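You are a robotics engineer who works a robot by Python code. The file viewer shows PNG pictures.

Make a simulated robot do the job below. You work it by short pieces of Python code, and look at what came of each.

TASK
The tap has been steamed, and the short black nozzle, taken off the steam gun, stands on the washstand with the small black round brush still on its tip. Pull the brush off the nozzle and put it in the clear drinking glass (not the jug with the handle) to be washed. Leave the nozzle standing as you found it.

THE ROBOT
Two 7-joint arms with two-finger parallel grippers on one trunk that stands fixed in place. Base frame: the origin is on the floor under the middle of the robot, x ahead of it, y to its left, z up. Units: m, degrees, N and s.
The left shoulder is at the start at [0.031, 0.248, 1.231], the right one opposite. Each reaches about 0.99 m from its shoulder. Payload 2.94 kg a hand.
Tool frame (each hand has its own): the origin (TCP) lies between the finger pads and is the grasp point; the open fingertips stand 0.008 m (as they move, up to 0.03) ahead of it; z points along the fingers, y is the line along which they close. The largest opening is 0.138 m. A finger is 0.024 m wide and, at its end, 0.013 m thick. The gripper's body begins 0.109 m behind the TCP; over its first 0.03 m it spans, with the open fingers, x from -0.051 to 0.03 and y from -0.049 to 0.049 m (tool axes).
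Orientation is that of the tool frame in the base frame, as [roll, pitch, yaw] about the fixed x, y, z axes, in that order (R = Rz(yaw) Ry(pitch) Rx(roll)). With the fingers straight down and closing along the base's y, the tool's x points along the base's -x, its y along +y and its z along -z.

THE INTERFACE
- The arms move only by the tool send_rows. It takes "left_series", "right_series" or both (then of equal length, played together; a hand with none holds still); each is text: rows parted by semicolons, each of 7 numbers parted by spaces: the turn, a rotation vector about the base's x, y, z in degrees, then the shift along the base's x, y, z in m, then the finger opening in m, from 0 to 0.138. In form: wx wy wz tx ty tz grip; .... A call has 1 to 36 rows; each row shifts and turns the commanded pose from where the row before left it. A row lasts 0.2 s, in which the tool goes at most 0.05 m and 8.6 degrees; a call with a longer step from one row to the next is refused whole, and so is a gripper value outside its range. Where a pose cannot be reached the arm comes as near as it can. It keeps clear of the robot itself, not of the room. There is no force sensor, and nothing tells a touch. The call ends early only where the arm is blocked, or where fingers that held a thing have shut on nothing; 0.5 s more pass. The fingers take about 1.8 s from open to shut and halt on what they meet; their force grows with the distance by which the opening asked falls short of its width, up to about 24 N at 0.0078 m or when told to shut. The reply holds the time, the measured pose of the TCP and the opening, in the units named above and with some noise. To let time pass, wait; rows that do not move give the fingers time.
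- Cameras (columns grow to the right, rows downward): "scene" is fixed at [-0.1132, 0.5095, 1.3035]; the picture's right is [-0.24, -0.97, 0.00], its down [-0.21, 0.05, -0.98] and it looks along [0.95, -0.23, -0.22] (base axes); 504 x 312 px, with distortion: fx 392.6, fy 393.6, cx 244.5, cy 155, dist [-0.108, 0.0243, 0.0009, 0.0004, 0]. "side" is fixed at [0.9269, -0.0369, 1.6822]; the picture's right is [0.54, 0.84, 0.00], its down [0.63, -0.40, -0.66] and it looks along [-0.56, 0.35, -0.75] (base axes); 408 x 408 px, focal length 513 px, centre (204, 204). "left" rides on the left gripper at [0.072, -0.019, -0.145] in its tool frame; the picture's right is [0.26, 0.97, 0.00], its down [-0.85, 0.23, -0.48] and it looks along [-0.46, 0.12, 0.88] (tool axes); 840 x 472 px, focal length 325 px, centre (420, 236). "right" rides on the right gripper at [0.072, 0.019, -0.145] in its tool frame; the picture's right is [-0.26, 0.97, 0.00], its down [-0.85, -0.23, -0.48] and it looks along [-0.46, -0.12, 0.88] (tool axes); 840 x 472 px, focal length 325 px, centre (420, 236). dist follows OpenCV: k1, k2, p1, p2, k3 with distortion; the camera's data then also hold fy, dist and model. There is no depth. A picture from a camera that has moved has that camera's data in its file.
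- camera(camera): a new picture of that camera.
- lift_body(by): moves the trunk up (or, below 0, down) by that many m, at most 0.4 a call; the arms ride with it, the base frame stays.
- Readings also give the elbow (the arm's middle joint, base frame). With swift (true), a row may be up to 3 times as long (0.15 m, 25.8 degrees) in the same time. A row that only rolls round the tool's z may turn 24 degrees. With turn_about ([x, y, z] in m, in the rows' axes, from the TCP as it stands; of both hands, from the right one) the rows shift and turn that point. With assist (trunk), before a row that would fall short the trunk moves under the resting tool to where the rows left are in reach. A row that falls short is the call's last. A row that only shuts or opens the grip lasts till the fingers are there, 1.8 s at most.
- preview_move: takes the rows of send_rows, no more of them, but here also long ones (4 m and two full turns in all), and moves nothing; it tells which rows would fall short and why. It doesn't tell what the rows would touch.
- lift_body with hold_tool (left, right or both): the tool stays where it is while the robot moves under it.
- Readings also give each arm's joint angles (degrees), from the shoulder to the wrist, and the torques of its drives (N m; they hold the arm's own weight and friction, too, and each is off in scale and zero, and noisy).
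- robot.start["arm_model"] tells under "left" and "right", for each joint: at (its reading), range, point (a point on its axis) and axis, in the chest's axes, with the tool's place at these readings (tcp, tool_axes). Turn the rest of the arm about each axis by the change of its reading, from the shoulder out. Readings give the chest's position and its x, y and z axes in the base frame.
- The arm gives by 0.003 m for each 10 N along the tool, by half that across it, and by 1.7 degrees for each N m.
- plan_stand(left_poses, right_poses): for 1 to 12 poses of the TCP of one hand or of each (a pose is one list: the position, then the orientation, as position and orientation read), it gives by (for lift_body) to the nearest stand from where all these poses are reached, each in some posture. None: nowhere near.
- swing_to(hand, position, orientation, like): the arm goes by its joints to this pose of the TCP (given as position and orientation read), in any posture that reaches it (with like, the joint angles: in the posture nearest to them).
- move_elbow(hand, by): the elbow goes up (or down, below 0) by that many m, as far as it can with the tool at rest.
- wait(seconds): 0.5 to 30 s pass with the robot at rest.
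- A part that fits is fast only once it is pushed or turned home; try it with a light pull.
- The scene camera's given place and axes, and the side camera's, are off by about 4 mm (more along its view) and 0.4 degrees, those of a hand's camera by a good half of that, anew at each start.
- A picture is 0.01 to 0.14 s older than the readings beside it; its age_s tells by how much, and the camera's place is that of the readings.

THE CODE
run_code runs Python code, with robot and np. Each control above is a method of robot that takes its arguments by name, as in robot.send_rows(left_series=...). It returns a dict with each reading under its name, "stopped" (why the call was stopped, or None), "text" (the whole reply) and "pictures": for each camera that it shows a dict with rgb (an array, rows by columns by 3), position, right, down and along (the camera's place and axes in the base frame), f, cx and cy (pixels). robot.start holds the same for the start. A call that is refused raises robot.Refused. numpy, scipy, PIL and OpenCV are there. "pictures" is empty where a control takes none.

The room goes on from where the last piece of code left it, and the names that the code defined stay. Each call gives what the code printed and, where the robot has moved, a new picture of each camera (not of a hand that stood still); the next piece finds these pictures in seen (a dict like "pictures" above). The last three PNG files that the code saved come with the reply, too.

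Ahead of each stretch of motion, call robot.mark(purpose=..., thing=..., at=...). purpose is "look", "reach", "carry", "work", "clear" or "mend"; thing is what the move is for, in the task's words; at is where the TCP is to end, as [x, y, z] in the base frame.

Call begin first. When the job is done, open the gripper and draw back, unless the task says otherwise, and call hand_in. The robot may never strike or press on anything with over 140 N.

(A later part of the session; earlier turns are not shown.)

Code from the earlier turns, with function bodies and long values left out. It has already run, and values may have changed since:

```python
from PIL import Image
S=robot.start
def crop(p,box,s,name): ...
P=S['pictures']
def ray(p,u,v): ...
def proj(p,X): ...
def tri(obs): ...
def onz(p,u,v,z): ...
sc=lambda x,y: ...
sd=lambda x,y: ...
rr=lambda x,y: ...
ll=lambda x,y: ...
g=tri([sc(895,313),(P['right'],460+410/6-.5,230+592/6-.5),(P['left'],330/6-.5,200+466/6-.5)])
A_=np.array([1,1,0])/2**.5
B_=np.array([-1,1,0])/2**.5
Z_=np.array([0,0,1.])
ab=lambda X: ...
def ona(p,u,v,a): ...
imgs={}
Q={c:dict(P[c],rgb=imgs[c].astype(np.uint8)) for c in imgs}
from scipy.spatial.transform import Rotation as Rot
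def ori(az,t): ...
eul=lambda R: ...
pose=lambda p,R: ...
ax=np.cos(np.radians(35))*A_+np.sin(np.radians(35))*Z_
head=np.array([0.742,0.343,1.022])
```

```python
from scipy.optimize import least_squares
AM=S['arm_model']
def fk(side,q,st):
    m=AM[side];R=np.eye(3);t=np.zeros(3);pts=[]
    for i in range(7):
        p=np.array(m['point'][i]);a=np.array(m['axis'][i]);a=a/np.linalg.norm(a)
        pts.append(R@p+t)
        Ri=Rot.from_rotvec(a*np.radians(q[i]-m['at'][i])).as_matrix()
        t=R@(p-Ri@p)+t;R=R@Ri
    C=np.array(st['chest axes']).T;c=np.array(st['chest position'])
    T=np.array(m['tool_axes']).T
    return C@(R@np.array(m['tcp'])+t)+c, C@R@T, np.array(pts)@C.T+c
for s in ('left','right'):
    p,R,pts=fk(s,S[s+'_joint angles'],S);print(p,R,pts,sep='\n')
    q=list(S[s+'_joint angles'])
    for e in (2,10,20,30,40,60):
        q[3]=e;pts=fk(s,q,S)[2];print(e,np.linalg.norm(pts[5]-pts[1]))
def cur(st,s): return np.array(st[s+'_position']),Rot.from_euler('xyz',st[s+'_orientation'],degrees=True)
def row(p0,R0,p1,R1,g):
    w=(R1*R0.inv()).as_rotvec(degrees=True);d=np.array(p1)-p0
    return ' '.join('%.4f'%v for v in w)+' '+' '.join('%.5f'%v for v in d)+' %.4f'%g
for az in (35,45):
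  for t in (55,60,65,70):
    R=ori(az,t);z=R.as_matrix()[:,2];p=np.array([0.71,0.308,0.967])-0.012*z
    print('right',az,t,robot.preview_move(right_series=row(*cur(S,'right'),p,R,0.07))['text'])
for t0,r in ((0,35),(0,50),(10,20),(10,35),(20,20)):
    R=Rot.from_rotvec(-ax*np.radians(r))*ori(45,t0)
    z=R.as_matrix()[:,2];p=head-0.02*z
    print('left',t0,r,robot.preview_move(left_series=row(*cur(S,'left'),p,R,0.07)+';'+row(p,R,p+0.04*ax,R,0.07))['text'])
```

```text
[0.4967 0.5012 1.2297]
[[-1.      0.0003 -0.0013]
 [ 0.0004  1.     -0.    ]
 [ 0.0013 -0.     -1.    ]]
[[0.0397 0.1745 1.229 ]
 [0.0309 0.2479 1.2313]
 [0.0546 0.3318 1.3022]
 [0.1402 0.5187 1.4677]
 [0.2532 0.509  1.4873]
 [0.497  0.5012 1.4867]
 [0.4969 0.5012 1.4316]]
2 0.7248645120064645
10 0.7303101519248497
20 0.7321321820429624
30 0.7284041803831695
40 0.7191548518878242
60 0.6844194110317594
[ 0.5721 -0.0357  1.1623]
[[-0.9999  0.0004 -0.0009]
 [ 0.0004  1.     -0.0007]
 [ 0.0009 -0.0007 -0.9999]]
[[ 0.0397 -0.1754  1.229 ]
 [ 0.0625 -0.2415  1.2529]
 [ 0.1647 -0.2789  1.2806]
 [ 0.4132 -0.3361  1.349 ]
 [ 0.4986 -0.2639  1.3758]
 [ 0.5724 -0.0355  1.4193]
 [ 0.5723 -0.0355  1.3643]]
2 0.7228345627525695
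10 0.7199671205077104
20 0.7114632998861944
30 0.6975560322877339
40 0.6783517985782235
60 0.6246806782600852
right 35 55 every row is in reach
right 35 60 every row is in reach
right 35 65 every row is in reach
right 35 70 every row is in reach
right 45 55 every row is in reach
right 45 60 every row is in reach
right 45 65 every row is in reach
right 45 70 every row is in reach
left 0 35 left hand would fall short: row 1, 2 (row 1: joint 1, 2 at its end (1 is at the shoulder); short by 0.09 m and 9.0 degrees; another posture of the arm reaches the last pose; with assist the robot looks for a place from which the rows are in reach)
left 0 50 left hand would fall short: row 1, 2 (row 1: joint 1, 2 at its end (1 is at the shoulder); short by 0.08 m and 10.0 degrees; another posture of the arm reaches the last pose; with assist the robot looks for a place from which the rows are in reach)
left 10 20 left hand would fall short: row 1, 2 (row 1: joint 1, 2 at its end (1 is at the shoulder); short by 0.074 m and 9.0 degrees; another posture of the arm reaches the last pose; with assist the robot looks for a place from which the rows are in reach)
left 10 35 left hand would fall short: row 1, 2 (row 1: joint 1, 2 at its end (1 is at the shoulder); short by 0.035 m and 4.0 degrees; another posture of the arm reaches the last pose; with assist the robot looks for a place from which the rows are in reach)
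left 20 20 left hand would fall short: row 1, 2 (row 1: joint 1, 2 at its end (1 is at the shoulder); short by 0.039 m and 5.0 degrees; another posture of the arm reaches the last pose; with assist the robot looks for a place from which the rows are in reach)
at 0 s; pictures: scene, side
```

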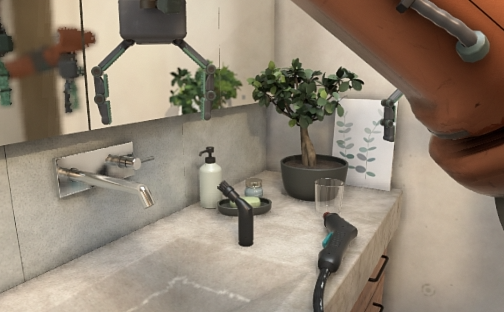

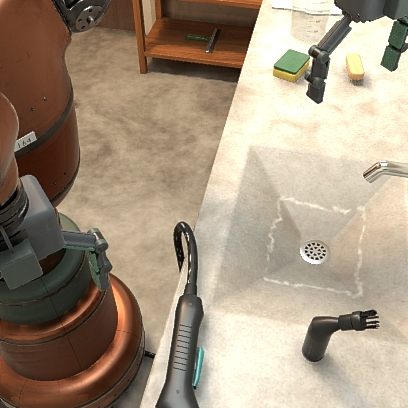

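```python
def ik(side,p,R,q0,st,fix=None):
    rg=np.array(AM[side]['range'],float);q0=np.clip(np.array(q0,float),rg[:,0]+1,rg[:,1]-1)
    def f(q):
        P_,R_,_=fk(side,q,st)
        e=np.r_[(P_-p)*100,(Rot.from_matrix(R_)*R.inv()).as_rotvec()*20,(q-q0)*1e-4]
        if fix: e=np.r_[e,(q[fix[0]]-fix[1])*0.1]
        return e
    r=least_squares(f,q0,bounds=(rg[:,0],rg[:,1]));return r.x,np.linalg.norm(r.fun[:6])
RL=Rot.from_rotvec(-ax*np.radians(25))*ori(45,5)
zL=RL.as_matrix()[:,2];print(eul(RL),zL)
pre=head-0.02*zL-0.08*zL
q0=np.array(S['left_joint angles'])
for seed in ([110,40,-70,50,80,-70,0],):
  for j3 in (-120,-100,-80,-60,-40,-20,0,20):
    sd_=list(seed);sd_[2]=j3
    q,e=ik('left',pre,RL,sd_,S,(2,j3))
    path=[fk('left',q0+(q-q0)*s,S) for s in np.linspace(0,1,21)]
    T=np.array([ab(x[0]) for x in path]);W=np.array([ab(x[2][5]) for x in path]);E=np.array([ab(x[2][3]) for x in path])
    print(q.round(0),round(e,3),'tcp maxa %.3f minz %.3f wrist maxa %.3f elbow minz %.3f'%(T[:,0].max(),T[:,2].min(),W[:,0].max(),E[:,2].min()),path[-1][2][3],T[10])
    for nm,p_,R_ in (('grasp',head-0.02*zL,RL),('pull',head-0.02*zL+0.04*ax,RL),('glass',np.array([0.827,0.044,1.0]),ori(-14,27)),('over',np.array([0.827,0.044,1.06]),ori(-14,27))):
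        q2,e=ik('left',p_,R_,q,S,(2,j3));print('    ',nm,q2.round(0),round(e,3))
```

```text
[-159.5769643028186, 7.211353621223717, -147.29786306951462] [ 0.2875 -0.2301 -0.9297]
[ 119.   70. -120.   84.  128.  -55.   53.] 0.0 tcp maxa 0.788 minz 1.048 wrist maxa 0.818 elbow minz 1.307 [0.2939 0.4782 1.4304] [0.7878 0.0145 1.0867]
     grasp [ 112.   65. -120.   82.  128.  -47.   53.] 0.0
     pull [ 111.   62. -120.   71.  134.  -53.   45.] 0.0
     glass [ 111.   27. -120.   67.  109.  -39.   45.] 0.0
     over [ 116.   28. -120.   66.  116.  -43.   40.] 0.0
[ 106.   74. -100.   86.  116.  -62.   59.] 0.0 tcp maxa 0.801 minz 1.072 wrist maxa 0.815 elbow minz 1.306 [0.2919 0.5066 1.3865] [0.7999 0.0428 1.1151]
     grasp [  99.   69. -100.   84.  113.  -55.   60.] 0.0
     pull [ 101.   66. -100.   74.  118.  -59.   52.] 0.0
     glass [ 100.   31. -100.   68.   89.  -51.   48.] 0.0
     over [ 106.   33. -100.   68.   95.  -54.   45.] 0.0
[ 93.  75. -80.  87. 107. -70.  62.] 0.0 tcp maxa 0.808 minz 1.086 wrist maxa 0.812 elbow minz 1.294 [0.2943 0.5227 1.3422] [0.8046 0.0601 1.1341]
     grasp [ 87.  70. -80.  84. 103. -64.  63.] 0.0
     pull [ 89.  67. -80.  75. 106. -67.  56.] 0.0
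     glass [ 90.  31. -80.  67.  74. -63.  46.] 0.0
     over [ 95.  32. -80.  67.  79. -66.  44.] 0.0
[ 80.  72. -60.  87.  98. -78.  64.] 0.0 tcp maxa 0.813 minz 1.093 wrist maxa 0.811 elbow minz 1.269 [0.301  0.5289 1.2941] [0.8065 0.0723 1.1456]
     grasp [ 74.  67. -60.  84.  93. -73.  65.] 0.0
     pull [ 78.  64. -60.  75.  95. -76.  58.] 0.0
     glass [ 80.  26. -60.  66.  59. -74.  40.] 0.0
     over [ 85.  28. -60.  66.  64. -78.  40.] 0.0
[ 69.  66. -40.  86.  88. -89.  65.] 0.0 tcp maxa 0.816 minz 1.094 wrist maxa 0.812 elbow minz 1.227 [0.3137 0.5221 1.2381] [0.8081 0.0846 1.1504]
     grasp [ 64.  60. -40.  84.  82. -84.  64.] 0.0
     pull [ 68.  58. -40.  74.  82. -87.  58.] 0.0
     glass [ 73.  17. -40.  63.  42. -83.  31.] 0.0
     over [ 78.  19. -40.  63.  47. -87.  32.] 0.0
[  61.   55.  -20.   86.   75. -102.   63.] 0.0 tcp maxa 0.822 minz 1.088 wrist maxa 0.815 elbow minz 1.168 [0.3362 0.4906 1.1735] [0.8123 0.1024 1.149 ]
     grasp [ 57.  48. -20.  83.  67. -98.  60.] 0.0
     pull [ 62.  47. -20.  73.  66. -99.  54.] 0.0
     glass [ 69.   6. -20.  59.  23. -89.  20.] 0.0
     over [ 74.   8. -20.  59.  27. -93.  21.] 0.0
[  59.   41.   -3.   84.   57. -115.   56.] 0.13 tcp maxa 0.834 minz 1.080 wrist maxa 0.820 elbow minz 1.116 [0.3634 0.4335 1.1237] [0.8232 0.1242 1.1462]
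     grasp [  56.   32.   -0.   80.   45. -111.   50.] 0.0
     pull [  62.   34.   -0.   70.   45. -110.   45.] 0.0
     glass [ 70.  -4.  -0.  54.   4. -90.   9.] 0.0
     over [ 75.  -2.  -0.  55.   7. -95.  10.] 0.0
[  58.   40.   -0.   85.   55. -115.   55.] 0.832 tcp maxa 0.836 minz 1.079 wrist maxa 0.818 elbow minz 1.107 [0.3627 0.428  1.1136] [0.8249 0.1246 1.147 ]
     grasp [  58.   23.   11.   78.   31. -115.   41.] 0.609
     pull [  66.   21.   19.   66.   20. -115.   31.] 0.17
     glass [ 74. -12.  20.  51. -14. -87.   0.] 0.0
     over [ 79. -10.  20.  51. -12. -93.   1.] 0.0
at 0 s; pictures: none, as the robot has not moved
```

```python
def handpts(w=0.138):
    tip=0.008 if w>0.12 else 0.03
    L=[]
    for sy in (-1,1):
        for x in (-0.012,0.012):
            L+=[[x,sy*(w/2+0.013),tip],[x,sy*w/2,tip],[x,sy*(w/2+0.02),tip-0.04],[x,sy*(w/2+0.02),tip-0.08]]
        for x in (-0.051,0.03):
            for z in (-0.109,-0.15,-0.19): L.append([x,sy*0.05,z])
        L+=[[0.1,sy*0.04,-0.14],[0.1,sy*0.04,-0.18]]
    return np.array(L)
tapl=np.array([[a,-0.03,1.095] for a in np.linspace(0.77,0.99,12)]+[[a,-0.16,1.095] for a in (0.93,0.96,0.99)])
def evalswing(qa,qb,st,show=False):
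    dm=9;am=0;T=[];dn=9
    for s in np.linspace(0,1,31):
        p,R,pts=fk('left',qa+(qb-qa)*s,st);H=handpts()@R.T+p;H=np.array([ab(h) for h in H])
        dm=min(dm,np.linalg.norm(H[:,None]-tapl[None],axis=2).min());am=max(am,H[:,0].max(),ab(pts[5])[0]+0.06)
        dn=min(dn,np.linalg.norm(H-ab(head),axis=1).min())
        T.append(p)
        if show and round(s*30)%3==0: print(ab(p),ab(R[:,2]),pts[3])
    T=np.array(T);return 'tap %.3f brush %.3f maxa %.3f len %.3f straight %.3f minz %.3f'%(dm,dn,am,np.linalg.norm(np.diff(T,axis=0),axis=1).sum(),np.linalg.norm(T[-1]-T[0]),T[:,2].min())
for pe in ([0.70,0.377,1.16],[0.69,0.385,1.19],[0.66,0.36,1.18],[0.64,0.34,1.18],[0.62,0.38,1.2]):
  for j3 in (-90,-70,-50,-30):
    q,e=ik('left',np.array(pe),RL,[90,70,j3,85,100,-70,60],S,(2,j3))
    print(pe,q.round(0),round(e,3),evalswing(q0,q,S))
```

```text
[0.7, 0.377, 1.16] [104.  77. -90.  86. 114. -70.  60.] 0.0 tap 0.011 brush 0.136 maxa 0.870 len 0.514 straight 0.248 minz 1.114
[0.7, 0.377, 1.16] [ 91.  76. -70.  87. 106. -78.  63.] 0.0 tap 0.012 brush 0.144 maxa 0.867 len 0.510 straight 0.248 minz 1.125
[0.7, 0.377, 1.16] [ 78.  72. -50.  87.  97. -87.  64.] 0.0 tap 0.008 brush 0.146 maxa 0.866 len 0.515 straight 0.248 minz 1.131
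[0.7, 0.377, 1.16] [ 68.  64. -30.  86.  86. -98.  65.] 0.0 tap 0.004 brush 0.145 maxa 0.868 len 0.536 straight 0.248 minz 1.129
[0.69, 0.385, 1.19] [107.  79. -90.  86. 115. -74.  59.] 0.0 tap 0.004 brush 0.164 maxa 0.868 len 0.495 straight 0.229 minz 1.135
[0.69, 0.385, 1.19] [ 93.  78. -70.  86. 107. -81.  62.] 0.0 tap 0.015 brush 0.173 maxa 0.864 len 0.489 straight 0.229 minz 1.147
[0.69, 0.385, 1.19] [ 81.  74. -50.  86.  99. -89.  64.] 0.0 tap 0.023 brush 0.176 maxa 0.862 len 0.492 straight 0.229 minz 1.154
[0.69, 0.385, 1.19] [  71.   66.  -30.   86.   88. -100.   65.] 0.0 tap 0.026 brush 0.176 maxa 0.864 len 0.510 straight 0.229 minz 1.153
[0.66, 0.36, 1.18] [107.  82. -90.  96. 113. -71.  66.] 0.0 tap 0.007 brush 0.165 maxa 0.839 len 0.462 straight 0.222 minz 1.140
[0.66, 0.36, 1.18] [ 93.  82. -70.  96. 107. -78.  68.] 0.0 tap 0.016 brush 0.171 maxa 0.835 len 0.454 straight 0.222 minz 1.149
[0.66, 0.36, 1.18] [ 79.  78. -50.  96. 100. -86.  70.] 0.0 tap 0.023 brush 0.173 maxa 0.834 len 0.453 straight 0.222 minz 1.153
[0.66, 0.36, 1.18] [ 67.  70. -30.  96.  91. -98.  71.] 0.0 tap 0.022 brush 0.172 maxa 0.835 len 0.468 straight 0.222 minz 1.151
[0.64, 0.34, 1.18] [108.  84. -90. 102. 112. -70.  70.] 0.0 tap 0.011 brush 0.173 maxa 0.822 len 0.447 straight 0.221 minz 1.145
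[0.64, 0.34, 1.18] [ 93.  83. -70. 102. 107. -77.  73.] 0.0 tap 0.021 brush 0.178 maxa 0.820 len 0.437 straight 0.221 minz 1.153
[0.64, 0.34, 1.18] [ 79.  80. -50. 102. 101. -85.  75.] 0.0 tap 0.026 brush 0.179 maxa 0.818 len 0.435 straight 0.221 minz 1.156
[0.64, 0.34, 1.18] [ 67.  71. -30. 102.  93. -97.  76.] 0.0 tap 0.025 brush 0.178 maxa 0.819 len 0.447 straight 0.221 minz 1.153
[0.62, 0.38, 1.2] [110.  89. -90. 101. 115. -74.  66.] 0.0 tap 0.036 brush 0.202 maxa 0.819 len 0.401 straight 0.175 minz 1.165
[0.62, 0.38, 1.2] [ 94.  88. -70. 102. 110. -79.  68.] 0.0 tap 0.046 brush 0.207 maxa 0.816 len 0.386 straight 0.175 minz 1.174
[0.62, 0.38, 1.2] [ 79.  85. -50. 102. 105. -86.  70.] 0.0 tap 0.052 brush 0.208 maxa 0.814 len 0.378 straight 0.175 minz 1.179
[0.62, 0.38, 1.2] [ 67.  78. -30. 101.  98. -96.  72.] 0.0 tap 0.052 brush 0.208 maxa 0.814 len 0.383 straight 0.175 minz 1.178
at 0 s; pictures: none, as the robot has not moved
```

```python
from scipy.spatial.transform import Slerp
def follow(side,q,p0,R0,p1,R1,st,n=12):
    sl=Slerp([0,1],Rot.concatenate([R0,R1]))
    for s in np.linspace(0,1,n+1)[1:]:
        q,e=ik(side,p0+(p1-p0)*s,sl(s),q,st)
    return q,e
pl0,Rl0=cur(S,'left')
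for pm in ([0.55,0.40,1.23],[0.58,0.38,1.23],[0.6,0.42,1.23],[0.62,0.40,1.22]):
    pm=np.array(pm)
    qm,e=follow('left',q0,pl0,Rl0,pm,RL,S)
    print(pm,qm.round(0),round(e,3),robot.preview_move(left_series=row(pl0,Rl0,pm,RL,0.07))['text'])
    for pe in ([0.70,0.377,1.16],[0.68,0.36,1.2]):
      for j3 in (-70,-50):
        q,e=ik('left',np.array(pe),RL,[90,70,j3,85,100,-70,60],S,(2,j3))
        print('   ',pe,q.round(0),round(e,3),evalswing(qm,q,S))
print('direct')
for pe in ([0.68,0.39,1.23],[0.66,0.36,1.23],[0.64,0.36,1.24],[0.67,0.38,1.25]):
  for j3 in (-70,-50):
    q,e=ik('left',np.array(pe),RL,[90,70,j3,85,100,-70,60],S,(2,j3))
    print(pe,q.round(0),round(e,3),evalswing(q0,q,S))
```

```text
[0.55 0.4  1.23] [-19. 131.  35. 101. 134. -67.  56.] 0.0 every row is in reach
    [0.7, 0.377, 1.16] [ 91.  76. -70.  87. 106. -78.  63.] 0.0 tap 0.008 brush 0.148 maxa 0.853 len 0.446 straight 0.167 minz 1.139
    [0.7, 0.377, 1.16] [ 78.  72. -50.  87.  97. -87.  64.] 0.0 tap 0.007 brush 0.151 maxa 0.852 len 0.455 straight 0.167 minz 1.144
    [0.68, 0.36, 1.2] [ 95.  78. -70.  90. 108. -81.  66.] 0.0 tap 0.028 brush 0.185 maxa 0.836 len 0.416 straight 0.139 minz 1.171
    [0.68, 0.36, 1.2] [ 82.  74. -50.  90. 100. -89.  68.] 0.0 tap 0.035 brush 0.186 maxa 0.834 len 0.421 straight 0.139 minz 1.176
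[0.58 0.38 1.23] [-25. 137.  37.  96. 139. -64.  53.] 0.0 every row is in reach
    [0.7, 0.377, 1.16] [ 91.  76. -70.  87. 106. -78.  63.] 0.0 tap 0.005 brush 0.148 maxa 0.861 len 0.534 straight 0.139 minz 1.139
    [0.7, 0.377, 1.16] [ 78.  72. -50.  87.  97. -87.  64.] 0.0 tap 0.007 brush 0.150 maxa 0.859 len 0.536 straight 0.139 minz 1.144
    [0.68, 0.36, 1.2] [ 95.  78. -70.  90. 108. -81.  66.] 0.0 tap 0.029 brush 0.185 maxa 0.844 len 0.501 straight 0.106 minz 1.172
    [0.68, 0.36, 1.2] [ 82.  74. -50.  90. 100. -89.  68.] 0.0 tap 0.035 brush 0.186 maxa 0.841 len 0.500 straight 0.106 minz 1.176
[0.6  0.42 1.23] [-30. 138.  38.  87. 141. -67.  46.] 0.0 every row is in reach
    [0.7, 0.377, 1.16] [ 91.  76. -70.  87. 106. -78.  63.] 0.0 tap 0.008 brush 0.146 maxa 0.874 len 0.579 straight 0.129 minz 1.132
    [0.7, 0.377, 1.16] [ 78.  72. -50.  87.  97. -87.  64.] 0.0 tap 0.009 brush 0.148 maxa 0.872 len 0.578 straight 0.129 minz 1.137
    [0.68, 0.36, 1.2] [ 95.  78. -70.  90. 108. -81.  66.] 0.0 tap 0.022 brush 0.183 maxa 0.858 len 0.546 straight 0.104 minz 1.165
    [0.68, 0.36, 1.2] [ 82.  74. -50.  90. 100. -89.  68.] 0.0 tap 0.029 brush 0.186 maxa 0.855 len 0.542 straight 0.104 minz 1.169
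[0.62 0.4  1.22] [-34. 142.  39.  85. 142. -64.  46.] 0.0 every row is in reach
    [0.7, 0.377, 1.16] [ 91.  76. -70.  87. 106. -78.  63.] 0.0 tap 0.012 brush 0.146 maxa 0.880 len 0.637 straight 0.103 minz 1.132
    [0.7, 0.377, 1.16] [ 78.  72. -50.  87.  97. -87.  64.] 0.0 tap 0.005 brush 0.148 maxa 0.877 len 0.632 straight 0.103 minz 1.136
    [0.68, 0.36, 1.2] [ 95.  78. -70.  90. 108. -81.  66.] 0.0 tap 0.024 brush 0.183 maxa 0.864 len 0.603 straight 0.075 minz 1.165
    [0.68, 0.36, 1.2] [ 82.  74. -50.  90. 100. -89.  68.] 0.0 tap 0.029 brush 0.186 maxa 0.860 len 0.595 straight 0.075 minz 1.169
direct
[0.68, 0.39, 1.23] [ 97.  79. -70.  84. 109. -85.  62.] 0.0 tap 0.044 brush 0.208 maxa 0.863 len 0.474 straight 0.214 minz 1.173
[0.68, 0.39, 1.23] [ 85.  75. -50.  85. 101. -93.  64.] 0.0 tap 0.054 brush 0.213 maxa 0.860 len 0.475 straight 0.214 minz 1.181
[0.66, 0.36, 1.23] [ 98.  80. -70.  92. 110. -83.  67.] 0.0 tap 0.048 brush 0.210 maxa 0.840 len 0.454 straight 0.216 minz 1.178
[0.66, 0.36, 1.23] [ 85.  77. -50.  92. 102. -91.  70.] 0.0 tap 0.055 brush 0.213 maxa 0.837 len 0.453 straight 0.216 minz 1.184
[0.64, 0.36, 1.24] [ 99.  83. -70.  95. 111. -84.  69.] 0.0 tap 0.062 brush 0.225 maxa 0.826 len 0.425 straight 0.201 minz 1.190
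[0.64, 0.36, 1.24] [ 85.  80. -50.  95. 105. -92.  71.] 0.0 tap 0.070 brush 0.229 maxa 0.824 len 0.421 straight 0.201 minz 1.195
[0.67, 0.38, 1.25] [100.  79. -70.  86. 110. -86.  63.] 0.0 tap 0.059 brush 0.224 maxa 0.855 len 0.465 straight 0.212 minz 1.186
[0.67, 0.38, 1.25] [ 87.  76. -50.  86. 102. -94.  66.] 0.0 tap 0.068 brush 0.229 maxa 0.852 len 0.465 straight 0.212 minz 1.193
at 0 s; pictures: scene, side
```

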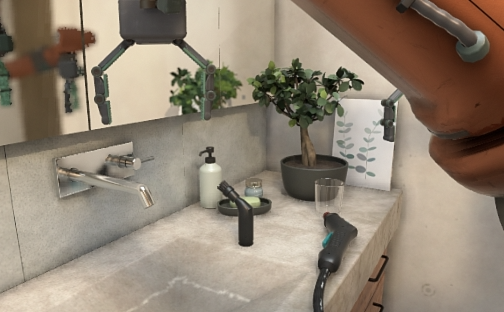

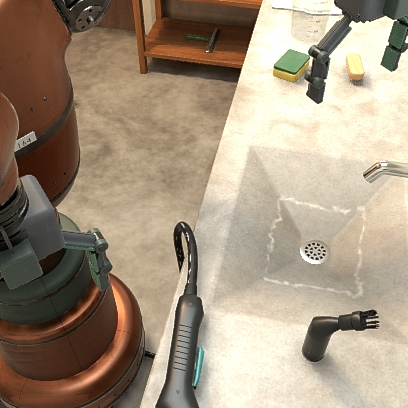

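```python
pe=np.array([0.655,0.385,1.24])
q,e=ik('left',pe,RL,[90,70,-58,85,100,-70,60],S,(2,-58))
print(q.round(0),e,evalswing(q0,q,S,True))
robot.mark(purpose='reach',thing='small black round brush',at=[float(v) for v in head-0.02*zL])
st=robot.swing_to(hand='left',position=[float(v) for v in pe],orientation=eul(RL),like=[float(v) for v in q])
print(st['text'])
```

```text
[0.7056 0.0032 1.2297] [-0.0009  0.0009 -1.    ] [0.1402 0.5187 1.4677]
[0.7277 0.0447 1.2475] [ 0.0449 -0.0759 -0.9961] [0.1066 0.5402 1.4552]
[0.7446 0.0758 1.2503] [ 0.0692 -0.1527 -0.9858] [0.0833 0.5607 1.4332]
[0.7581 0.0916 1.2413] [ 0.0744 -0.2265 -0.9712] [0.0724 0.5789 1.4053]
[0.7691 0.0894 1.2256] [ 0.0639 -0.2931 -0.9539] [0.075  0.5934 1.3754]
[0.7772 0.0686 1.2088] [ 0.0423 -0.3478 -0.9366] [0.0903 0.6026 1.3479]
[0.7811 0.0313 1.1962] [ 0.0162 -0.3864 -0.9222] [0.1167 0.6055 1.3266]
[ 0.7795 -0.0184  1.1916] [-0.0065 -0.4063 -0.9137] [0.1511 0.6014 1.3146]
[ 0.7713 -0.0755  1.1972] [-0.0162 -0.4073 -0.9131] [0.1896 0.5896 1.3141]
[ 0.7563 -0.1346  1.2135] [-0.0032 -0.3922 -0.9199] [0.2279 0.5704 1.3261]
[ 0.7354 -0.1909  1.24  ] [ 0.0406 -0.366  -0.9297] [0.2615 0.5442 1.3502]
[ 90.  80. -58.  90. 107. -89.  66.] 5.049113005183725e-07 tap 0.066 brush 0.227 maxa 0.841 len 0.434 straight 0.197 minz 1.192
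time_s: 5.0
left_position: [0.6557, 0.3849, 1.2392]
left_orientation: [-159.4, 7.2, -147.0]
left_width: 0.1379
left_joint angles: [88.5, 79.9, -55.1, 90.2, 105.7, -90.2, 66.4]
left_joint torques: [22.15, 9.14, 11.24, -2.16, -0.86, 0.8, -0.14]
left_elbow: [0.2658, 0.5468, 1.3448]
right_position: [0.5733, -0.0343, 1.1601]
right_orientation: [180.0, -0.1, 179.9]
right_width: 0.1381
right_joint angles: [101.8, 41.0, -70.0, 74.2, -78.0, 100.7, -123.7]
right_joint torques: [19.9, 7.94, 8.46, -1.47, 1.29, 0.16, 0.1]
right_elbow: [0.414, -0.3372, 1.3453]
trunk travel left (down, up): [-0.4, 0.334]
chest position: [0.0201, -0.0001, 1.2298]
chest axes: [[0.9984, 0.0, -0.0565], [0.0, 1.0, -0.0002], [0.0565, 0.0002, 0.9984]]
at 5 s; pictures: scene, left, side
```

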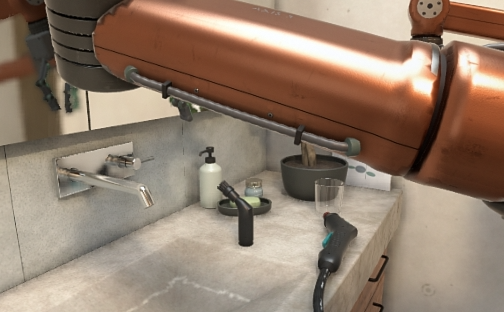

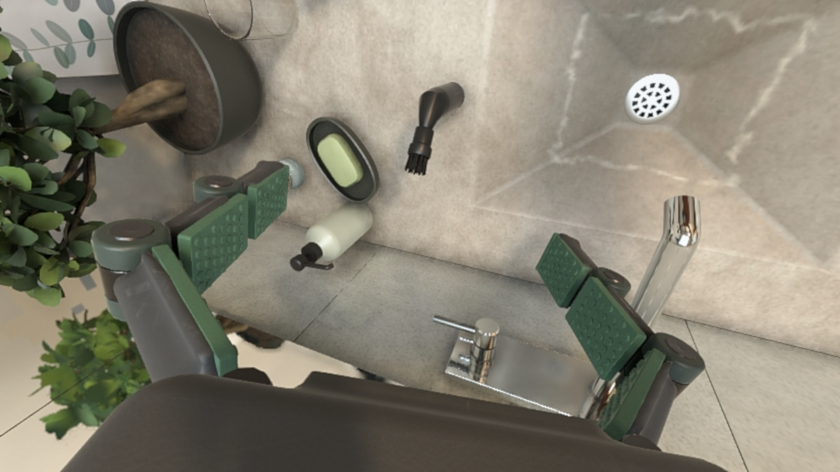

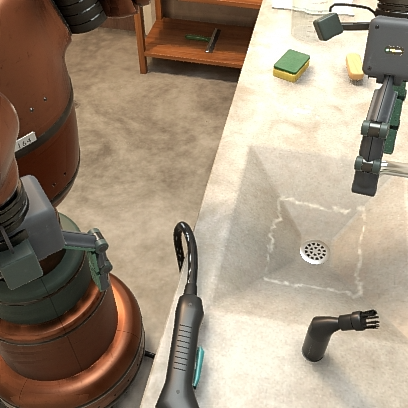

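```python
L1=seen['left']
def traj(p0,R0,p1,R1,g0,g1,n,ctrl=None):
    sl=Slerp([0,1],Rot.concatenate([R0,R1]));u=np.linspace(0,1,n+1);s=0.5-0.5*np.cos(np.pi*u)
    C=[np.array(p0)]+[np.array(c) for c in (ctrl or [])]+[np.array(p1)]
    def bez(t):
        Q=C
        while len(Q)>1: Q=[Q[i]*(1-t)+Q[i+1]*t for i in range(len(Q)-1)]
        return Q[0]
    return ';'.join(row(bez(s[i]),sl(s[i]),bez(s[i+1]),sl(s[i+1]),g0+(g1-g0)*min(1,u[i+1]*1.2)) for i in range(n))
RR=ori(45,53);zR=RR.as_matrix()[:,2]
gR=np.array([0.710,0.308,0.967])-0.013*zR
preR=gR-0.055*zR
preL=head-0.02*zL-0.065*zL
rs=traj(*cur(st,'right'),preR,RR,0.138,0.07,18,[preR-0.09*zR+0.03*Z_])
ls=traj(*cur(st,'left'),preL,RL,0.138,0.065,18,[preL-0.06*zL])
pv=robot.preview_move(left_series=ls,right_series=rs);print(pv['text'])
if 'every row' in pv['text']:
    robot.mark(purpose='reach',thing='short black nozzle (right hand) and its brush (left hand)',at=[float(v) for v in gR])
    st=robot.send_rows(left_series=ls,right_series=rs);print(st['text'],preR,preL)
```

```text
every row is in reach
time_s: 10.0
left_position: [0.7172, 0.3611, 1.1022]
left_orientation: [-159.8, 7.0, -147.7]
left_width: 0.0649
left_joint angles: [78.1, 70.8, -59.0, 86.4, 97.0, -77.8, 64.2]
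left_joint torques: [25.47, 12.12, 11.73, -1.2, -0.89, 0.64, -0.04]
left_elbow: [0.3076, 0.526, 1.2852]
right_position: [0.6702, 0.2694, 1.0105]
right_orientation: [179.8, 52.9, -135.2]
right_width: 0.0697
right_joint angles: [91.2, 16.7, -78.1, 70.0, -123.3, 39.3, -136.7]
right_joint torques: [20.68, 7.6, 9.71, 0.09, 0.59, -0.77, 0.13]
right_elbow: [0.4371, -0.2056, 1.2354]
left joints allow a turn about the tool's z of: [230.0, -110.0]
right joints allow a turn about the tool's z of: [350.0, -150.0]
trunk travel left (down, up): [-0.4, 0.334]
chest position: [0.0209, 0.0, 1.2337]
chest axes: [[0.9985, 0.0, -0.0545], [0.0, 1.0, -0.0004], [0.0545, 0.0004, 0.9985]] [0.6716 0.2696 1.0079] [0.7176 0.3626 1.101 ]
at 10 s; pictures: scene, right, left, side
```

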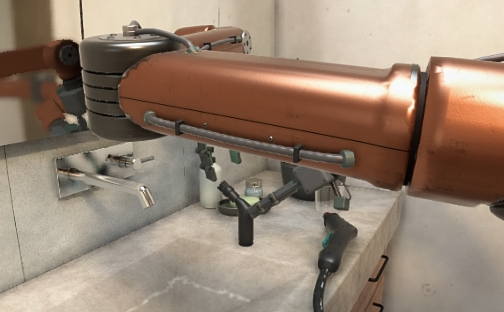

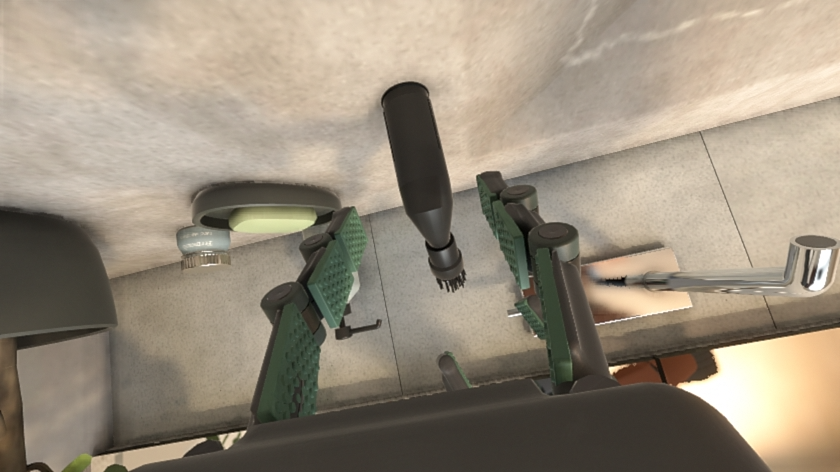

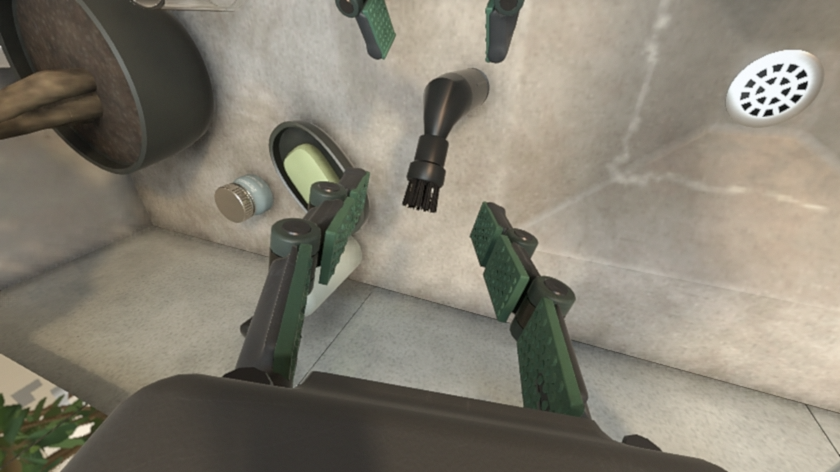

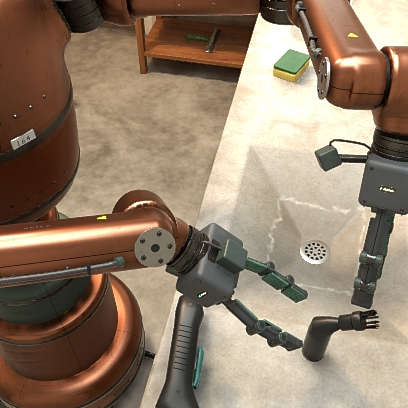

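```python
V=dict(seen)
crop(V['right'],(320,60,540,310),4,'a.png')
crop(V['left'],(330,40,530,250),5,'b.png')
crop(L1,(380,70,490,190),8,'c.png')
```

```text
at 10 s; pictures: a.png, b.png, c.png
```

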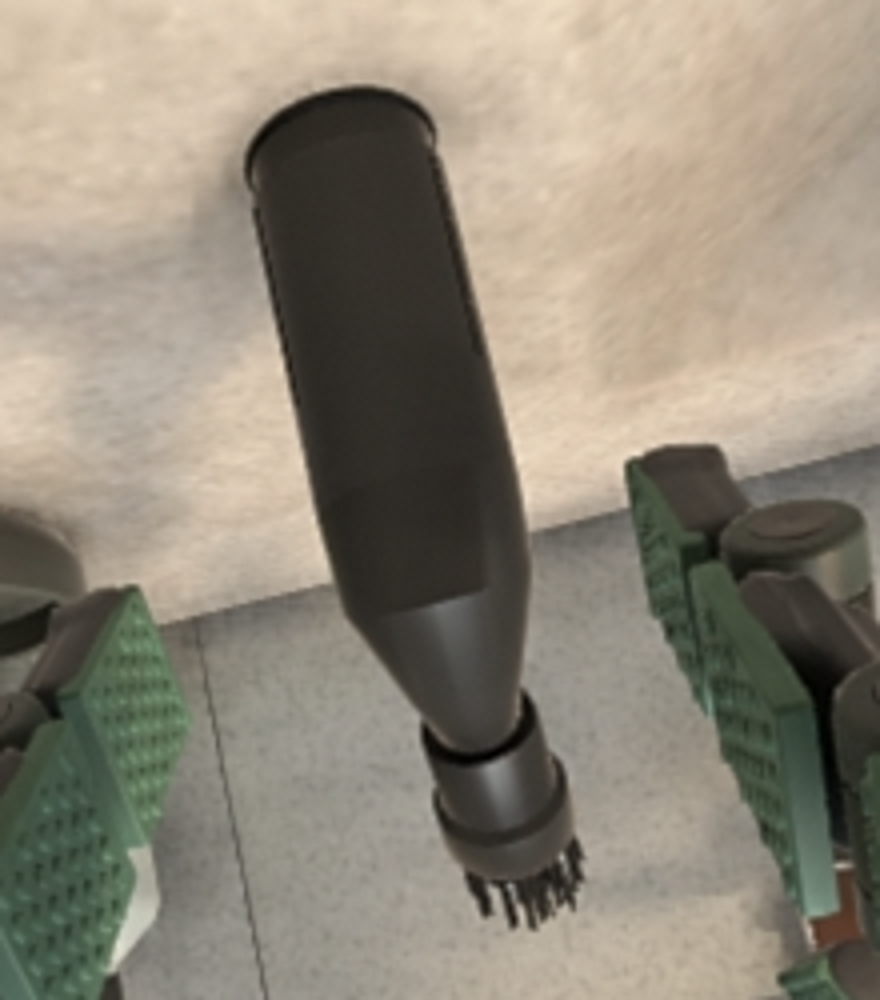

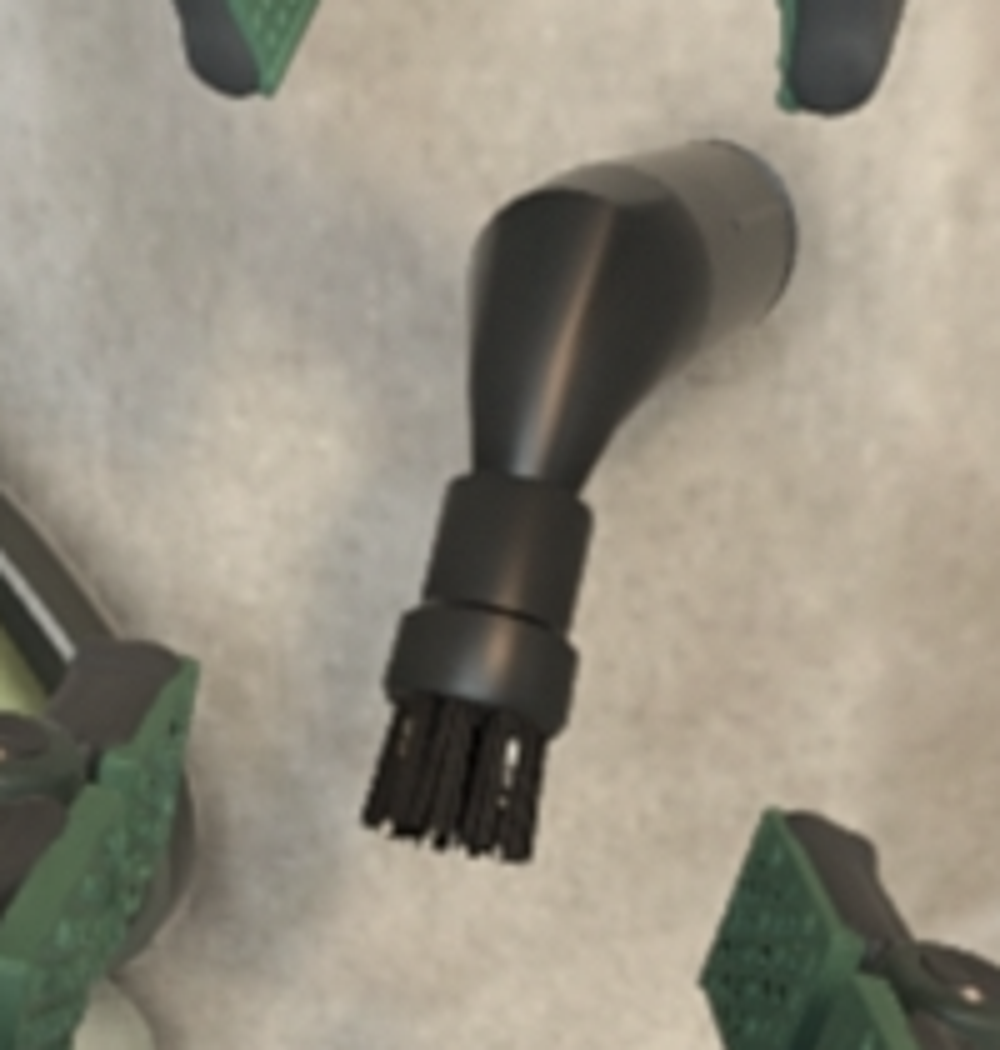

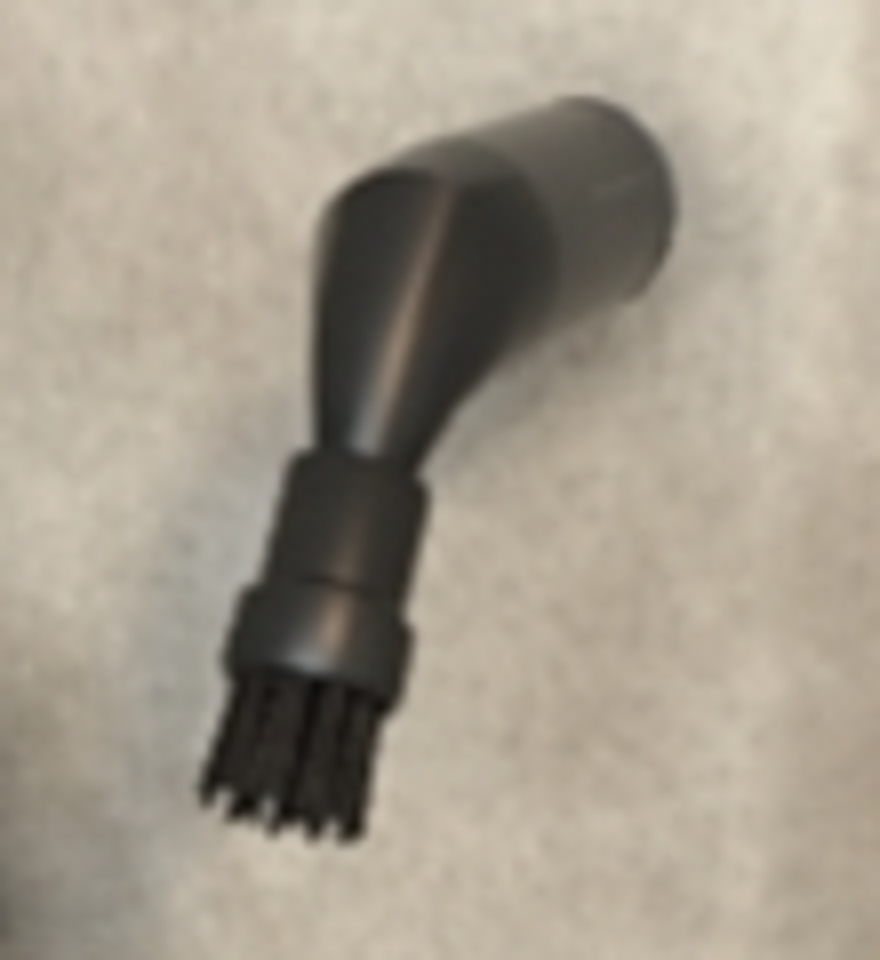

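```python
vr=lambda x,y:(V['right'],320+x/4-.5,60+y/4-.5)
vl=lambda x,y:(V['left'],330+x/5-.5,40+y/5-.5)
l1=lambda x,y:(L1,380+x/8-.5,70+y/8-.5)
F={'base':[vr(341.5,154),vl(708,235),l1(587,202),sd(255,605),rr(305,275),sc(395,680)],
'sock':[vr(478,720),vl(521,499),l1(361,470),sd(505,340),rr(880,520),sc(333,408)],
'h0':[vr(500,787),vl(491,633),l1(329,611),sd(625,325),sc(300,378)],
'h1':[vr(509,828),vl(473,712),l1(311,689),sd(705,320)],
'end':[vr(527,878),vl(447,841),l1(280,820),sd(825,305),sc(247,325)]}
X={}
for k,o in F.items():
    a1=tri(o[:3]);a2=tri(o);X[k]=a1[0];print(k,ab(a1[0]),a1[1],'|',ab(a2[0]),a2[1])
d=X['end']-X['sock'];print(np.linalg.norm(d),np.degrees(np.arctan2(d[1],d[0])),np.degrees(np.arcsin(d[2]/np.linalg.norm(d))))
d=X['end']-X['base'];print(np.degrees(np.arctan2(d[1],d[0])))
def intool(o,side,st,xx):
    p,R=cur(st,side);oo,d=ray(*o);oo=R.inv().apply(oo-p);d=R.inv().apply(d);return oo+d*(xx-oo[0])/d[0]
print('R tips',intool(vr(136,587),'right',st,0.012),intool(vr(627,462),'right',st,0.012),intool(vr(190,722),'right',st,-0.012),intool(vr(648,610),'right',st,-0.012))
print('L tips',intool(vl(198,660),'left',st,0.012),intool(vl(772,810),'left',st,0.012),intool(vl(700,980),'left',st,-0.012))
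for k in ('base','sock','h0','end'):
    print(k,'R',ab(ona(*F[k][0],ab(X[k])[0])),'L',ab(onz(*F[k][1],X[k][2])))
print('barrel',ab(ona(*vr(316,515),0.72)),ab(ona(*vr(519,465),0.72)))
print('headw',np.linalg.norm(ona(*vr(433,800),0.762)-ona(*vr(566,770),0.762)),'sockw',np.linalg.norm(ona(*vr(421,735),0.746)-ona(*vr(536,705),0.746)))
for s in ('left','right'):
    p,R=cur(st,s);print(R.inv().apply(V[s]['position']-p))
```

```text
base [ 0.7172 -0.2779  0.9036] [0.0018, 0.0004, 0.0019] | [ 0.719  -0.281   0.9027] [0.0013, 0.003, 0.0049, 0.0036, 0.0044, 0.0028]
sock [ 0.7428 -0.2789  1.0055] [0.0011, 0.001, 0.0013] | [ 0.7439 -0.2809  1.0068] [0.0014, 0.0025, 0.0039, 0.0016, 0.0039, 0.0046]
h0 [ 0.7601 -0.2788  1.017 ] [0.0011, 0.0005, 0.001] | [ 0.7602 -0.2798  1.0179] [0.0006, 0.0015, 0.0023, 0.0024, 0.0033]
h1 [ 0.7696 -0.2789  1.0245] [0.0017, 0.0006, 0.0014] | [ 0.7711 -0.2799  1.023 ] [0.0021, 0.0009, 0.0022, 0.0022]
end [ 0.7859 -0.2788  1.0348] [0.0015, 0.0006, 0.0009] | [ 0.7862 -0.2801  1.0354] [0.0001, 0.002, 0.0024, 0.0029, 0.0036]
0.05207920795186863 45.120423644938064 34.161504055955476
44.296776354518705
R tips [ 0.012  -0.0354  0.0254] [0.012  0.0355 0.0254] [-0.012  -0.0361  0.0279] [-0.012   0.0347  0.0286]
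L tips [ 0.012  -0.0315  0.0283] [0.012  0.0347 0.028 ] [-0.012   0.0349  0.0303]
base R [ 0.7172 -0.2796  0.9043] L [ 0.7176 -0.278   0.9036]
sock R [ 0.7428 -0.2799  1.0059] L [ 0.7438 -0.2786  1.0055]
h0 R [ 0.7601 -0.2798  1.0174] L [ 0.7605 -0.2786  1.017 ]
end R [ 0.7859 -0.2802  1.0353] L [ 0.7861 -0.2782  1.0348]
barrel [ 0.72   -0.2981  0.9674] [ 0.72   -0.2618  0.9679]
headw 0.027060223110747527 sockw 0.022338710590069023
[ 0.0709 -0.0186 -0.1437]
[ 0.0725  0.0201 -0.1458]
at 10 s; pictures: none, as the robot has not moved
```

```python
W=lambda a,b,z:a*A_+b*B_+z*Z_
gR=W(0.7185,-0.2799,0.964)-0.012*zR
head=W(0.766,-0.2803,1.0207);gL=head-0.018*zL
rs=traj(*cur(st,'right'),gR,RR,0.07,0.05,8)
ls=traj(*cur(st,'left'),gL,RL,0.065,0.045,8)
pv=robot.preview_move(left_series=ls,right_series=rs);print(pv['text'])
if 'every row' in pv['text']:
    robot.mark(purpose='reach',thing='short black nozzle (right hand) and its brush (left hand)',at=[float(v) for v in gR])
    st=robot.send_rows(left_series=ls,right_series=rs);print(st['text'],gR,gL)
```

```text
every row is in reach
time_s: 12.2
left_position: [0.7352, 0.3495, 1.0384]
left_orientation: [-159.8, 7.4, -147.3]
left_width: 0.0444
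left_joint angles: [73.8, 66.9, -60.5, 85.1, 92.6, -72.5, 64.8]
left_joint torques: [26.41, 12.57, 11.62, -0.63, -0.97, 0.77, -0.08]
left_elbow: [0.3193, 0.5176, 1.2571]
right_position: [0.6999, 0.3027, 0.9698]
right_orientation: [-179.9, 53.0, -134.8]
right_width: 0.0516
right_joint angles: [89.1, 7.9, -79.1, 54.0, -119.4, 33.0, -145.6]
right_joint torques: [20.72, 6.38, 8.21, 0.02, 0.61, -1.04, 0.18]
right_elbow: [0.4211, -0.1545, 1.2062]
left joints allow a turn about the tool's z of: [230.0, -100.0]
right joints allow a turn about the tool's z of: [360.0, -30.0]
trunk travel left (down, up): [-0.405, 0.33]
chest position: [0.0208, 0.0, 1.2337]
chest axes: [[0.9985, 0.0, -0.0544], [0.0, 1.0, -0.0004], [0.0544, 0.0004, 0.9985]] [0.6992 0.3034 0.9712] [0.7347 0.3476 1.0374]
at 12 s; pictures: scene, right, left, side
```

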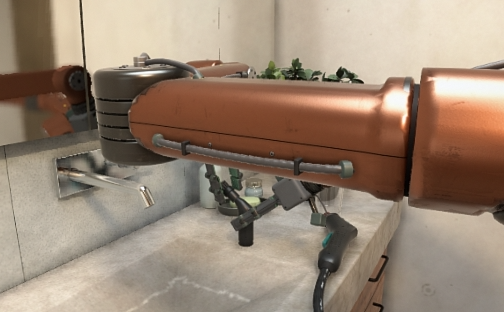

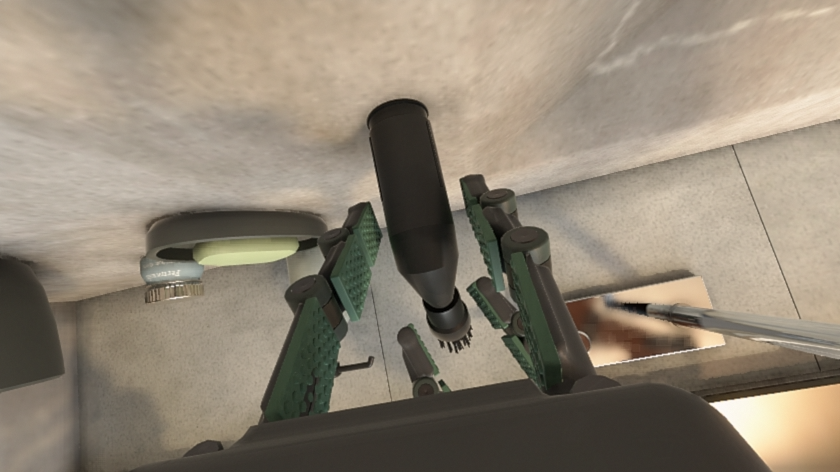

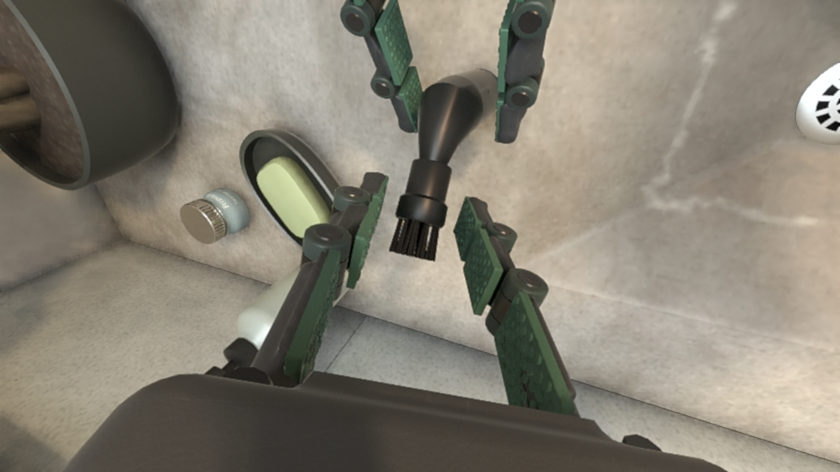

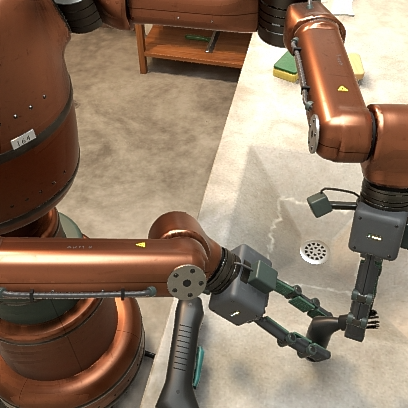

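```python
V2=dict(seen)
from PIL import ImageDraw
def over(p,box,s,name,lines):
    im=Image.fromarray(p['rgb']).crop(box);im=im.resize((im.width*s,im.height*s),Image.BICUBIC);dr=ImageDraw.Draw(im)
    for Ln,c in lines:
        uv=(proj(p,np.array(Ln))+.5-np.array(box[:2]))*s;dr.line([tuple(x) for x in uv],fill=c,width=1)
    im.save(name)
def pads(st,s):
    p,R=cur(st,s);w=st[s+'_width'];o=[]
    for y,c in ((-w/2,'red'),(w/2,'red'),(0,'yellow')):
        o.append((R.apply([[.012,y,.029],[-.012,y,.029],[-.012,y,-.003],[.012,y,-.003],[.012,y,.029]])+p,c))
    return o
Ls=pads(st,'left')+pads(st,'right')
over(V2['right'],(310,85,540,385),4,'a.png',Ls)
over(V2['left'],(330,50,540,300),4,'b.png',Ls)
over(V2['side'],(280,280,400,380),9,'c.png',Ls)
```

```text
at 12 s; pictures: a.png, b.png, c.png
```

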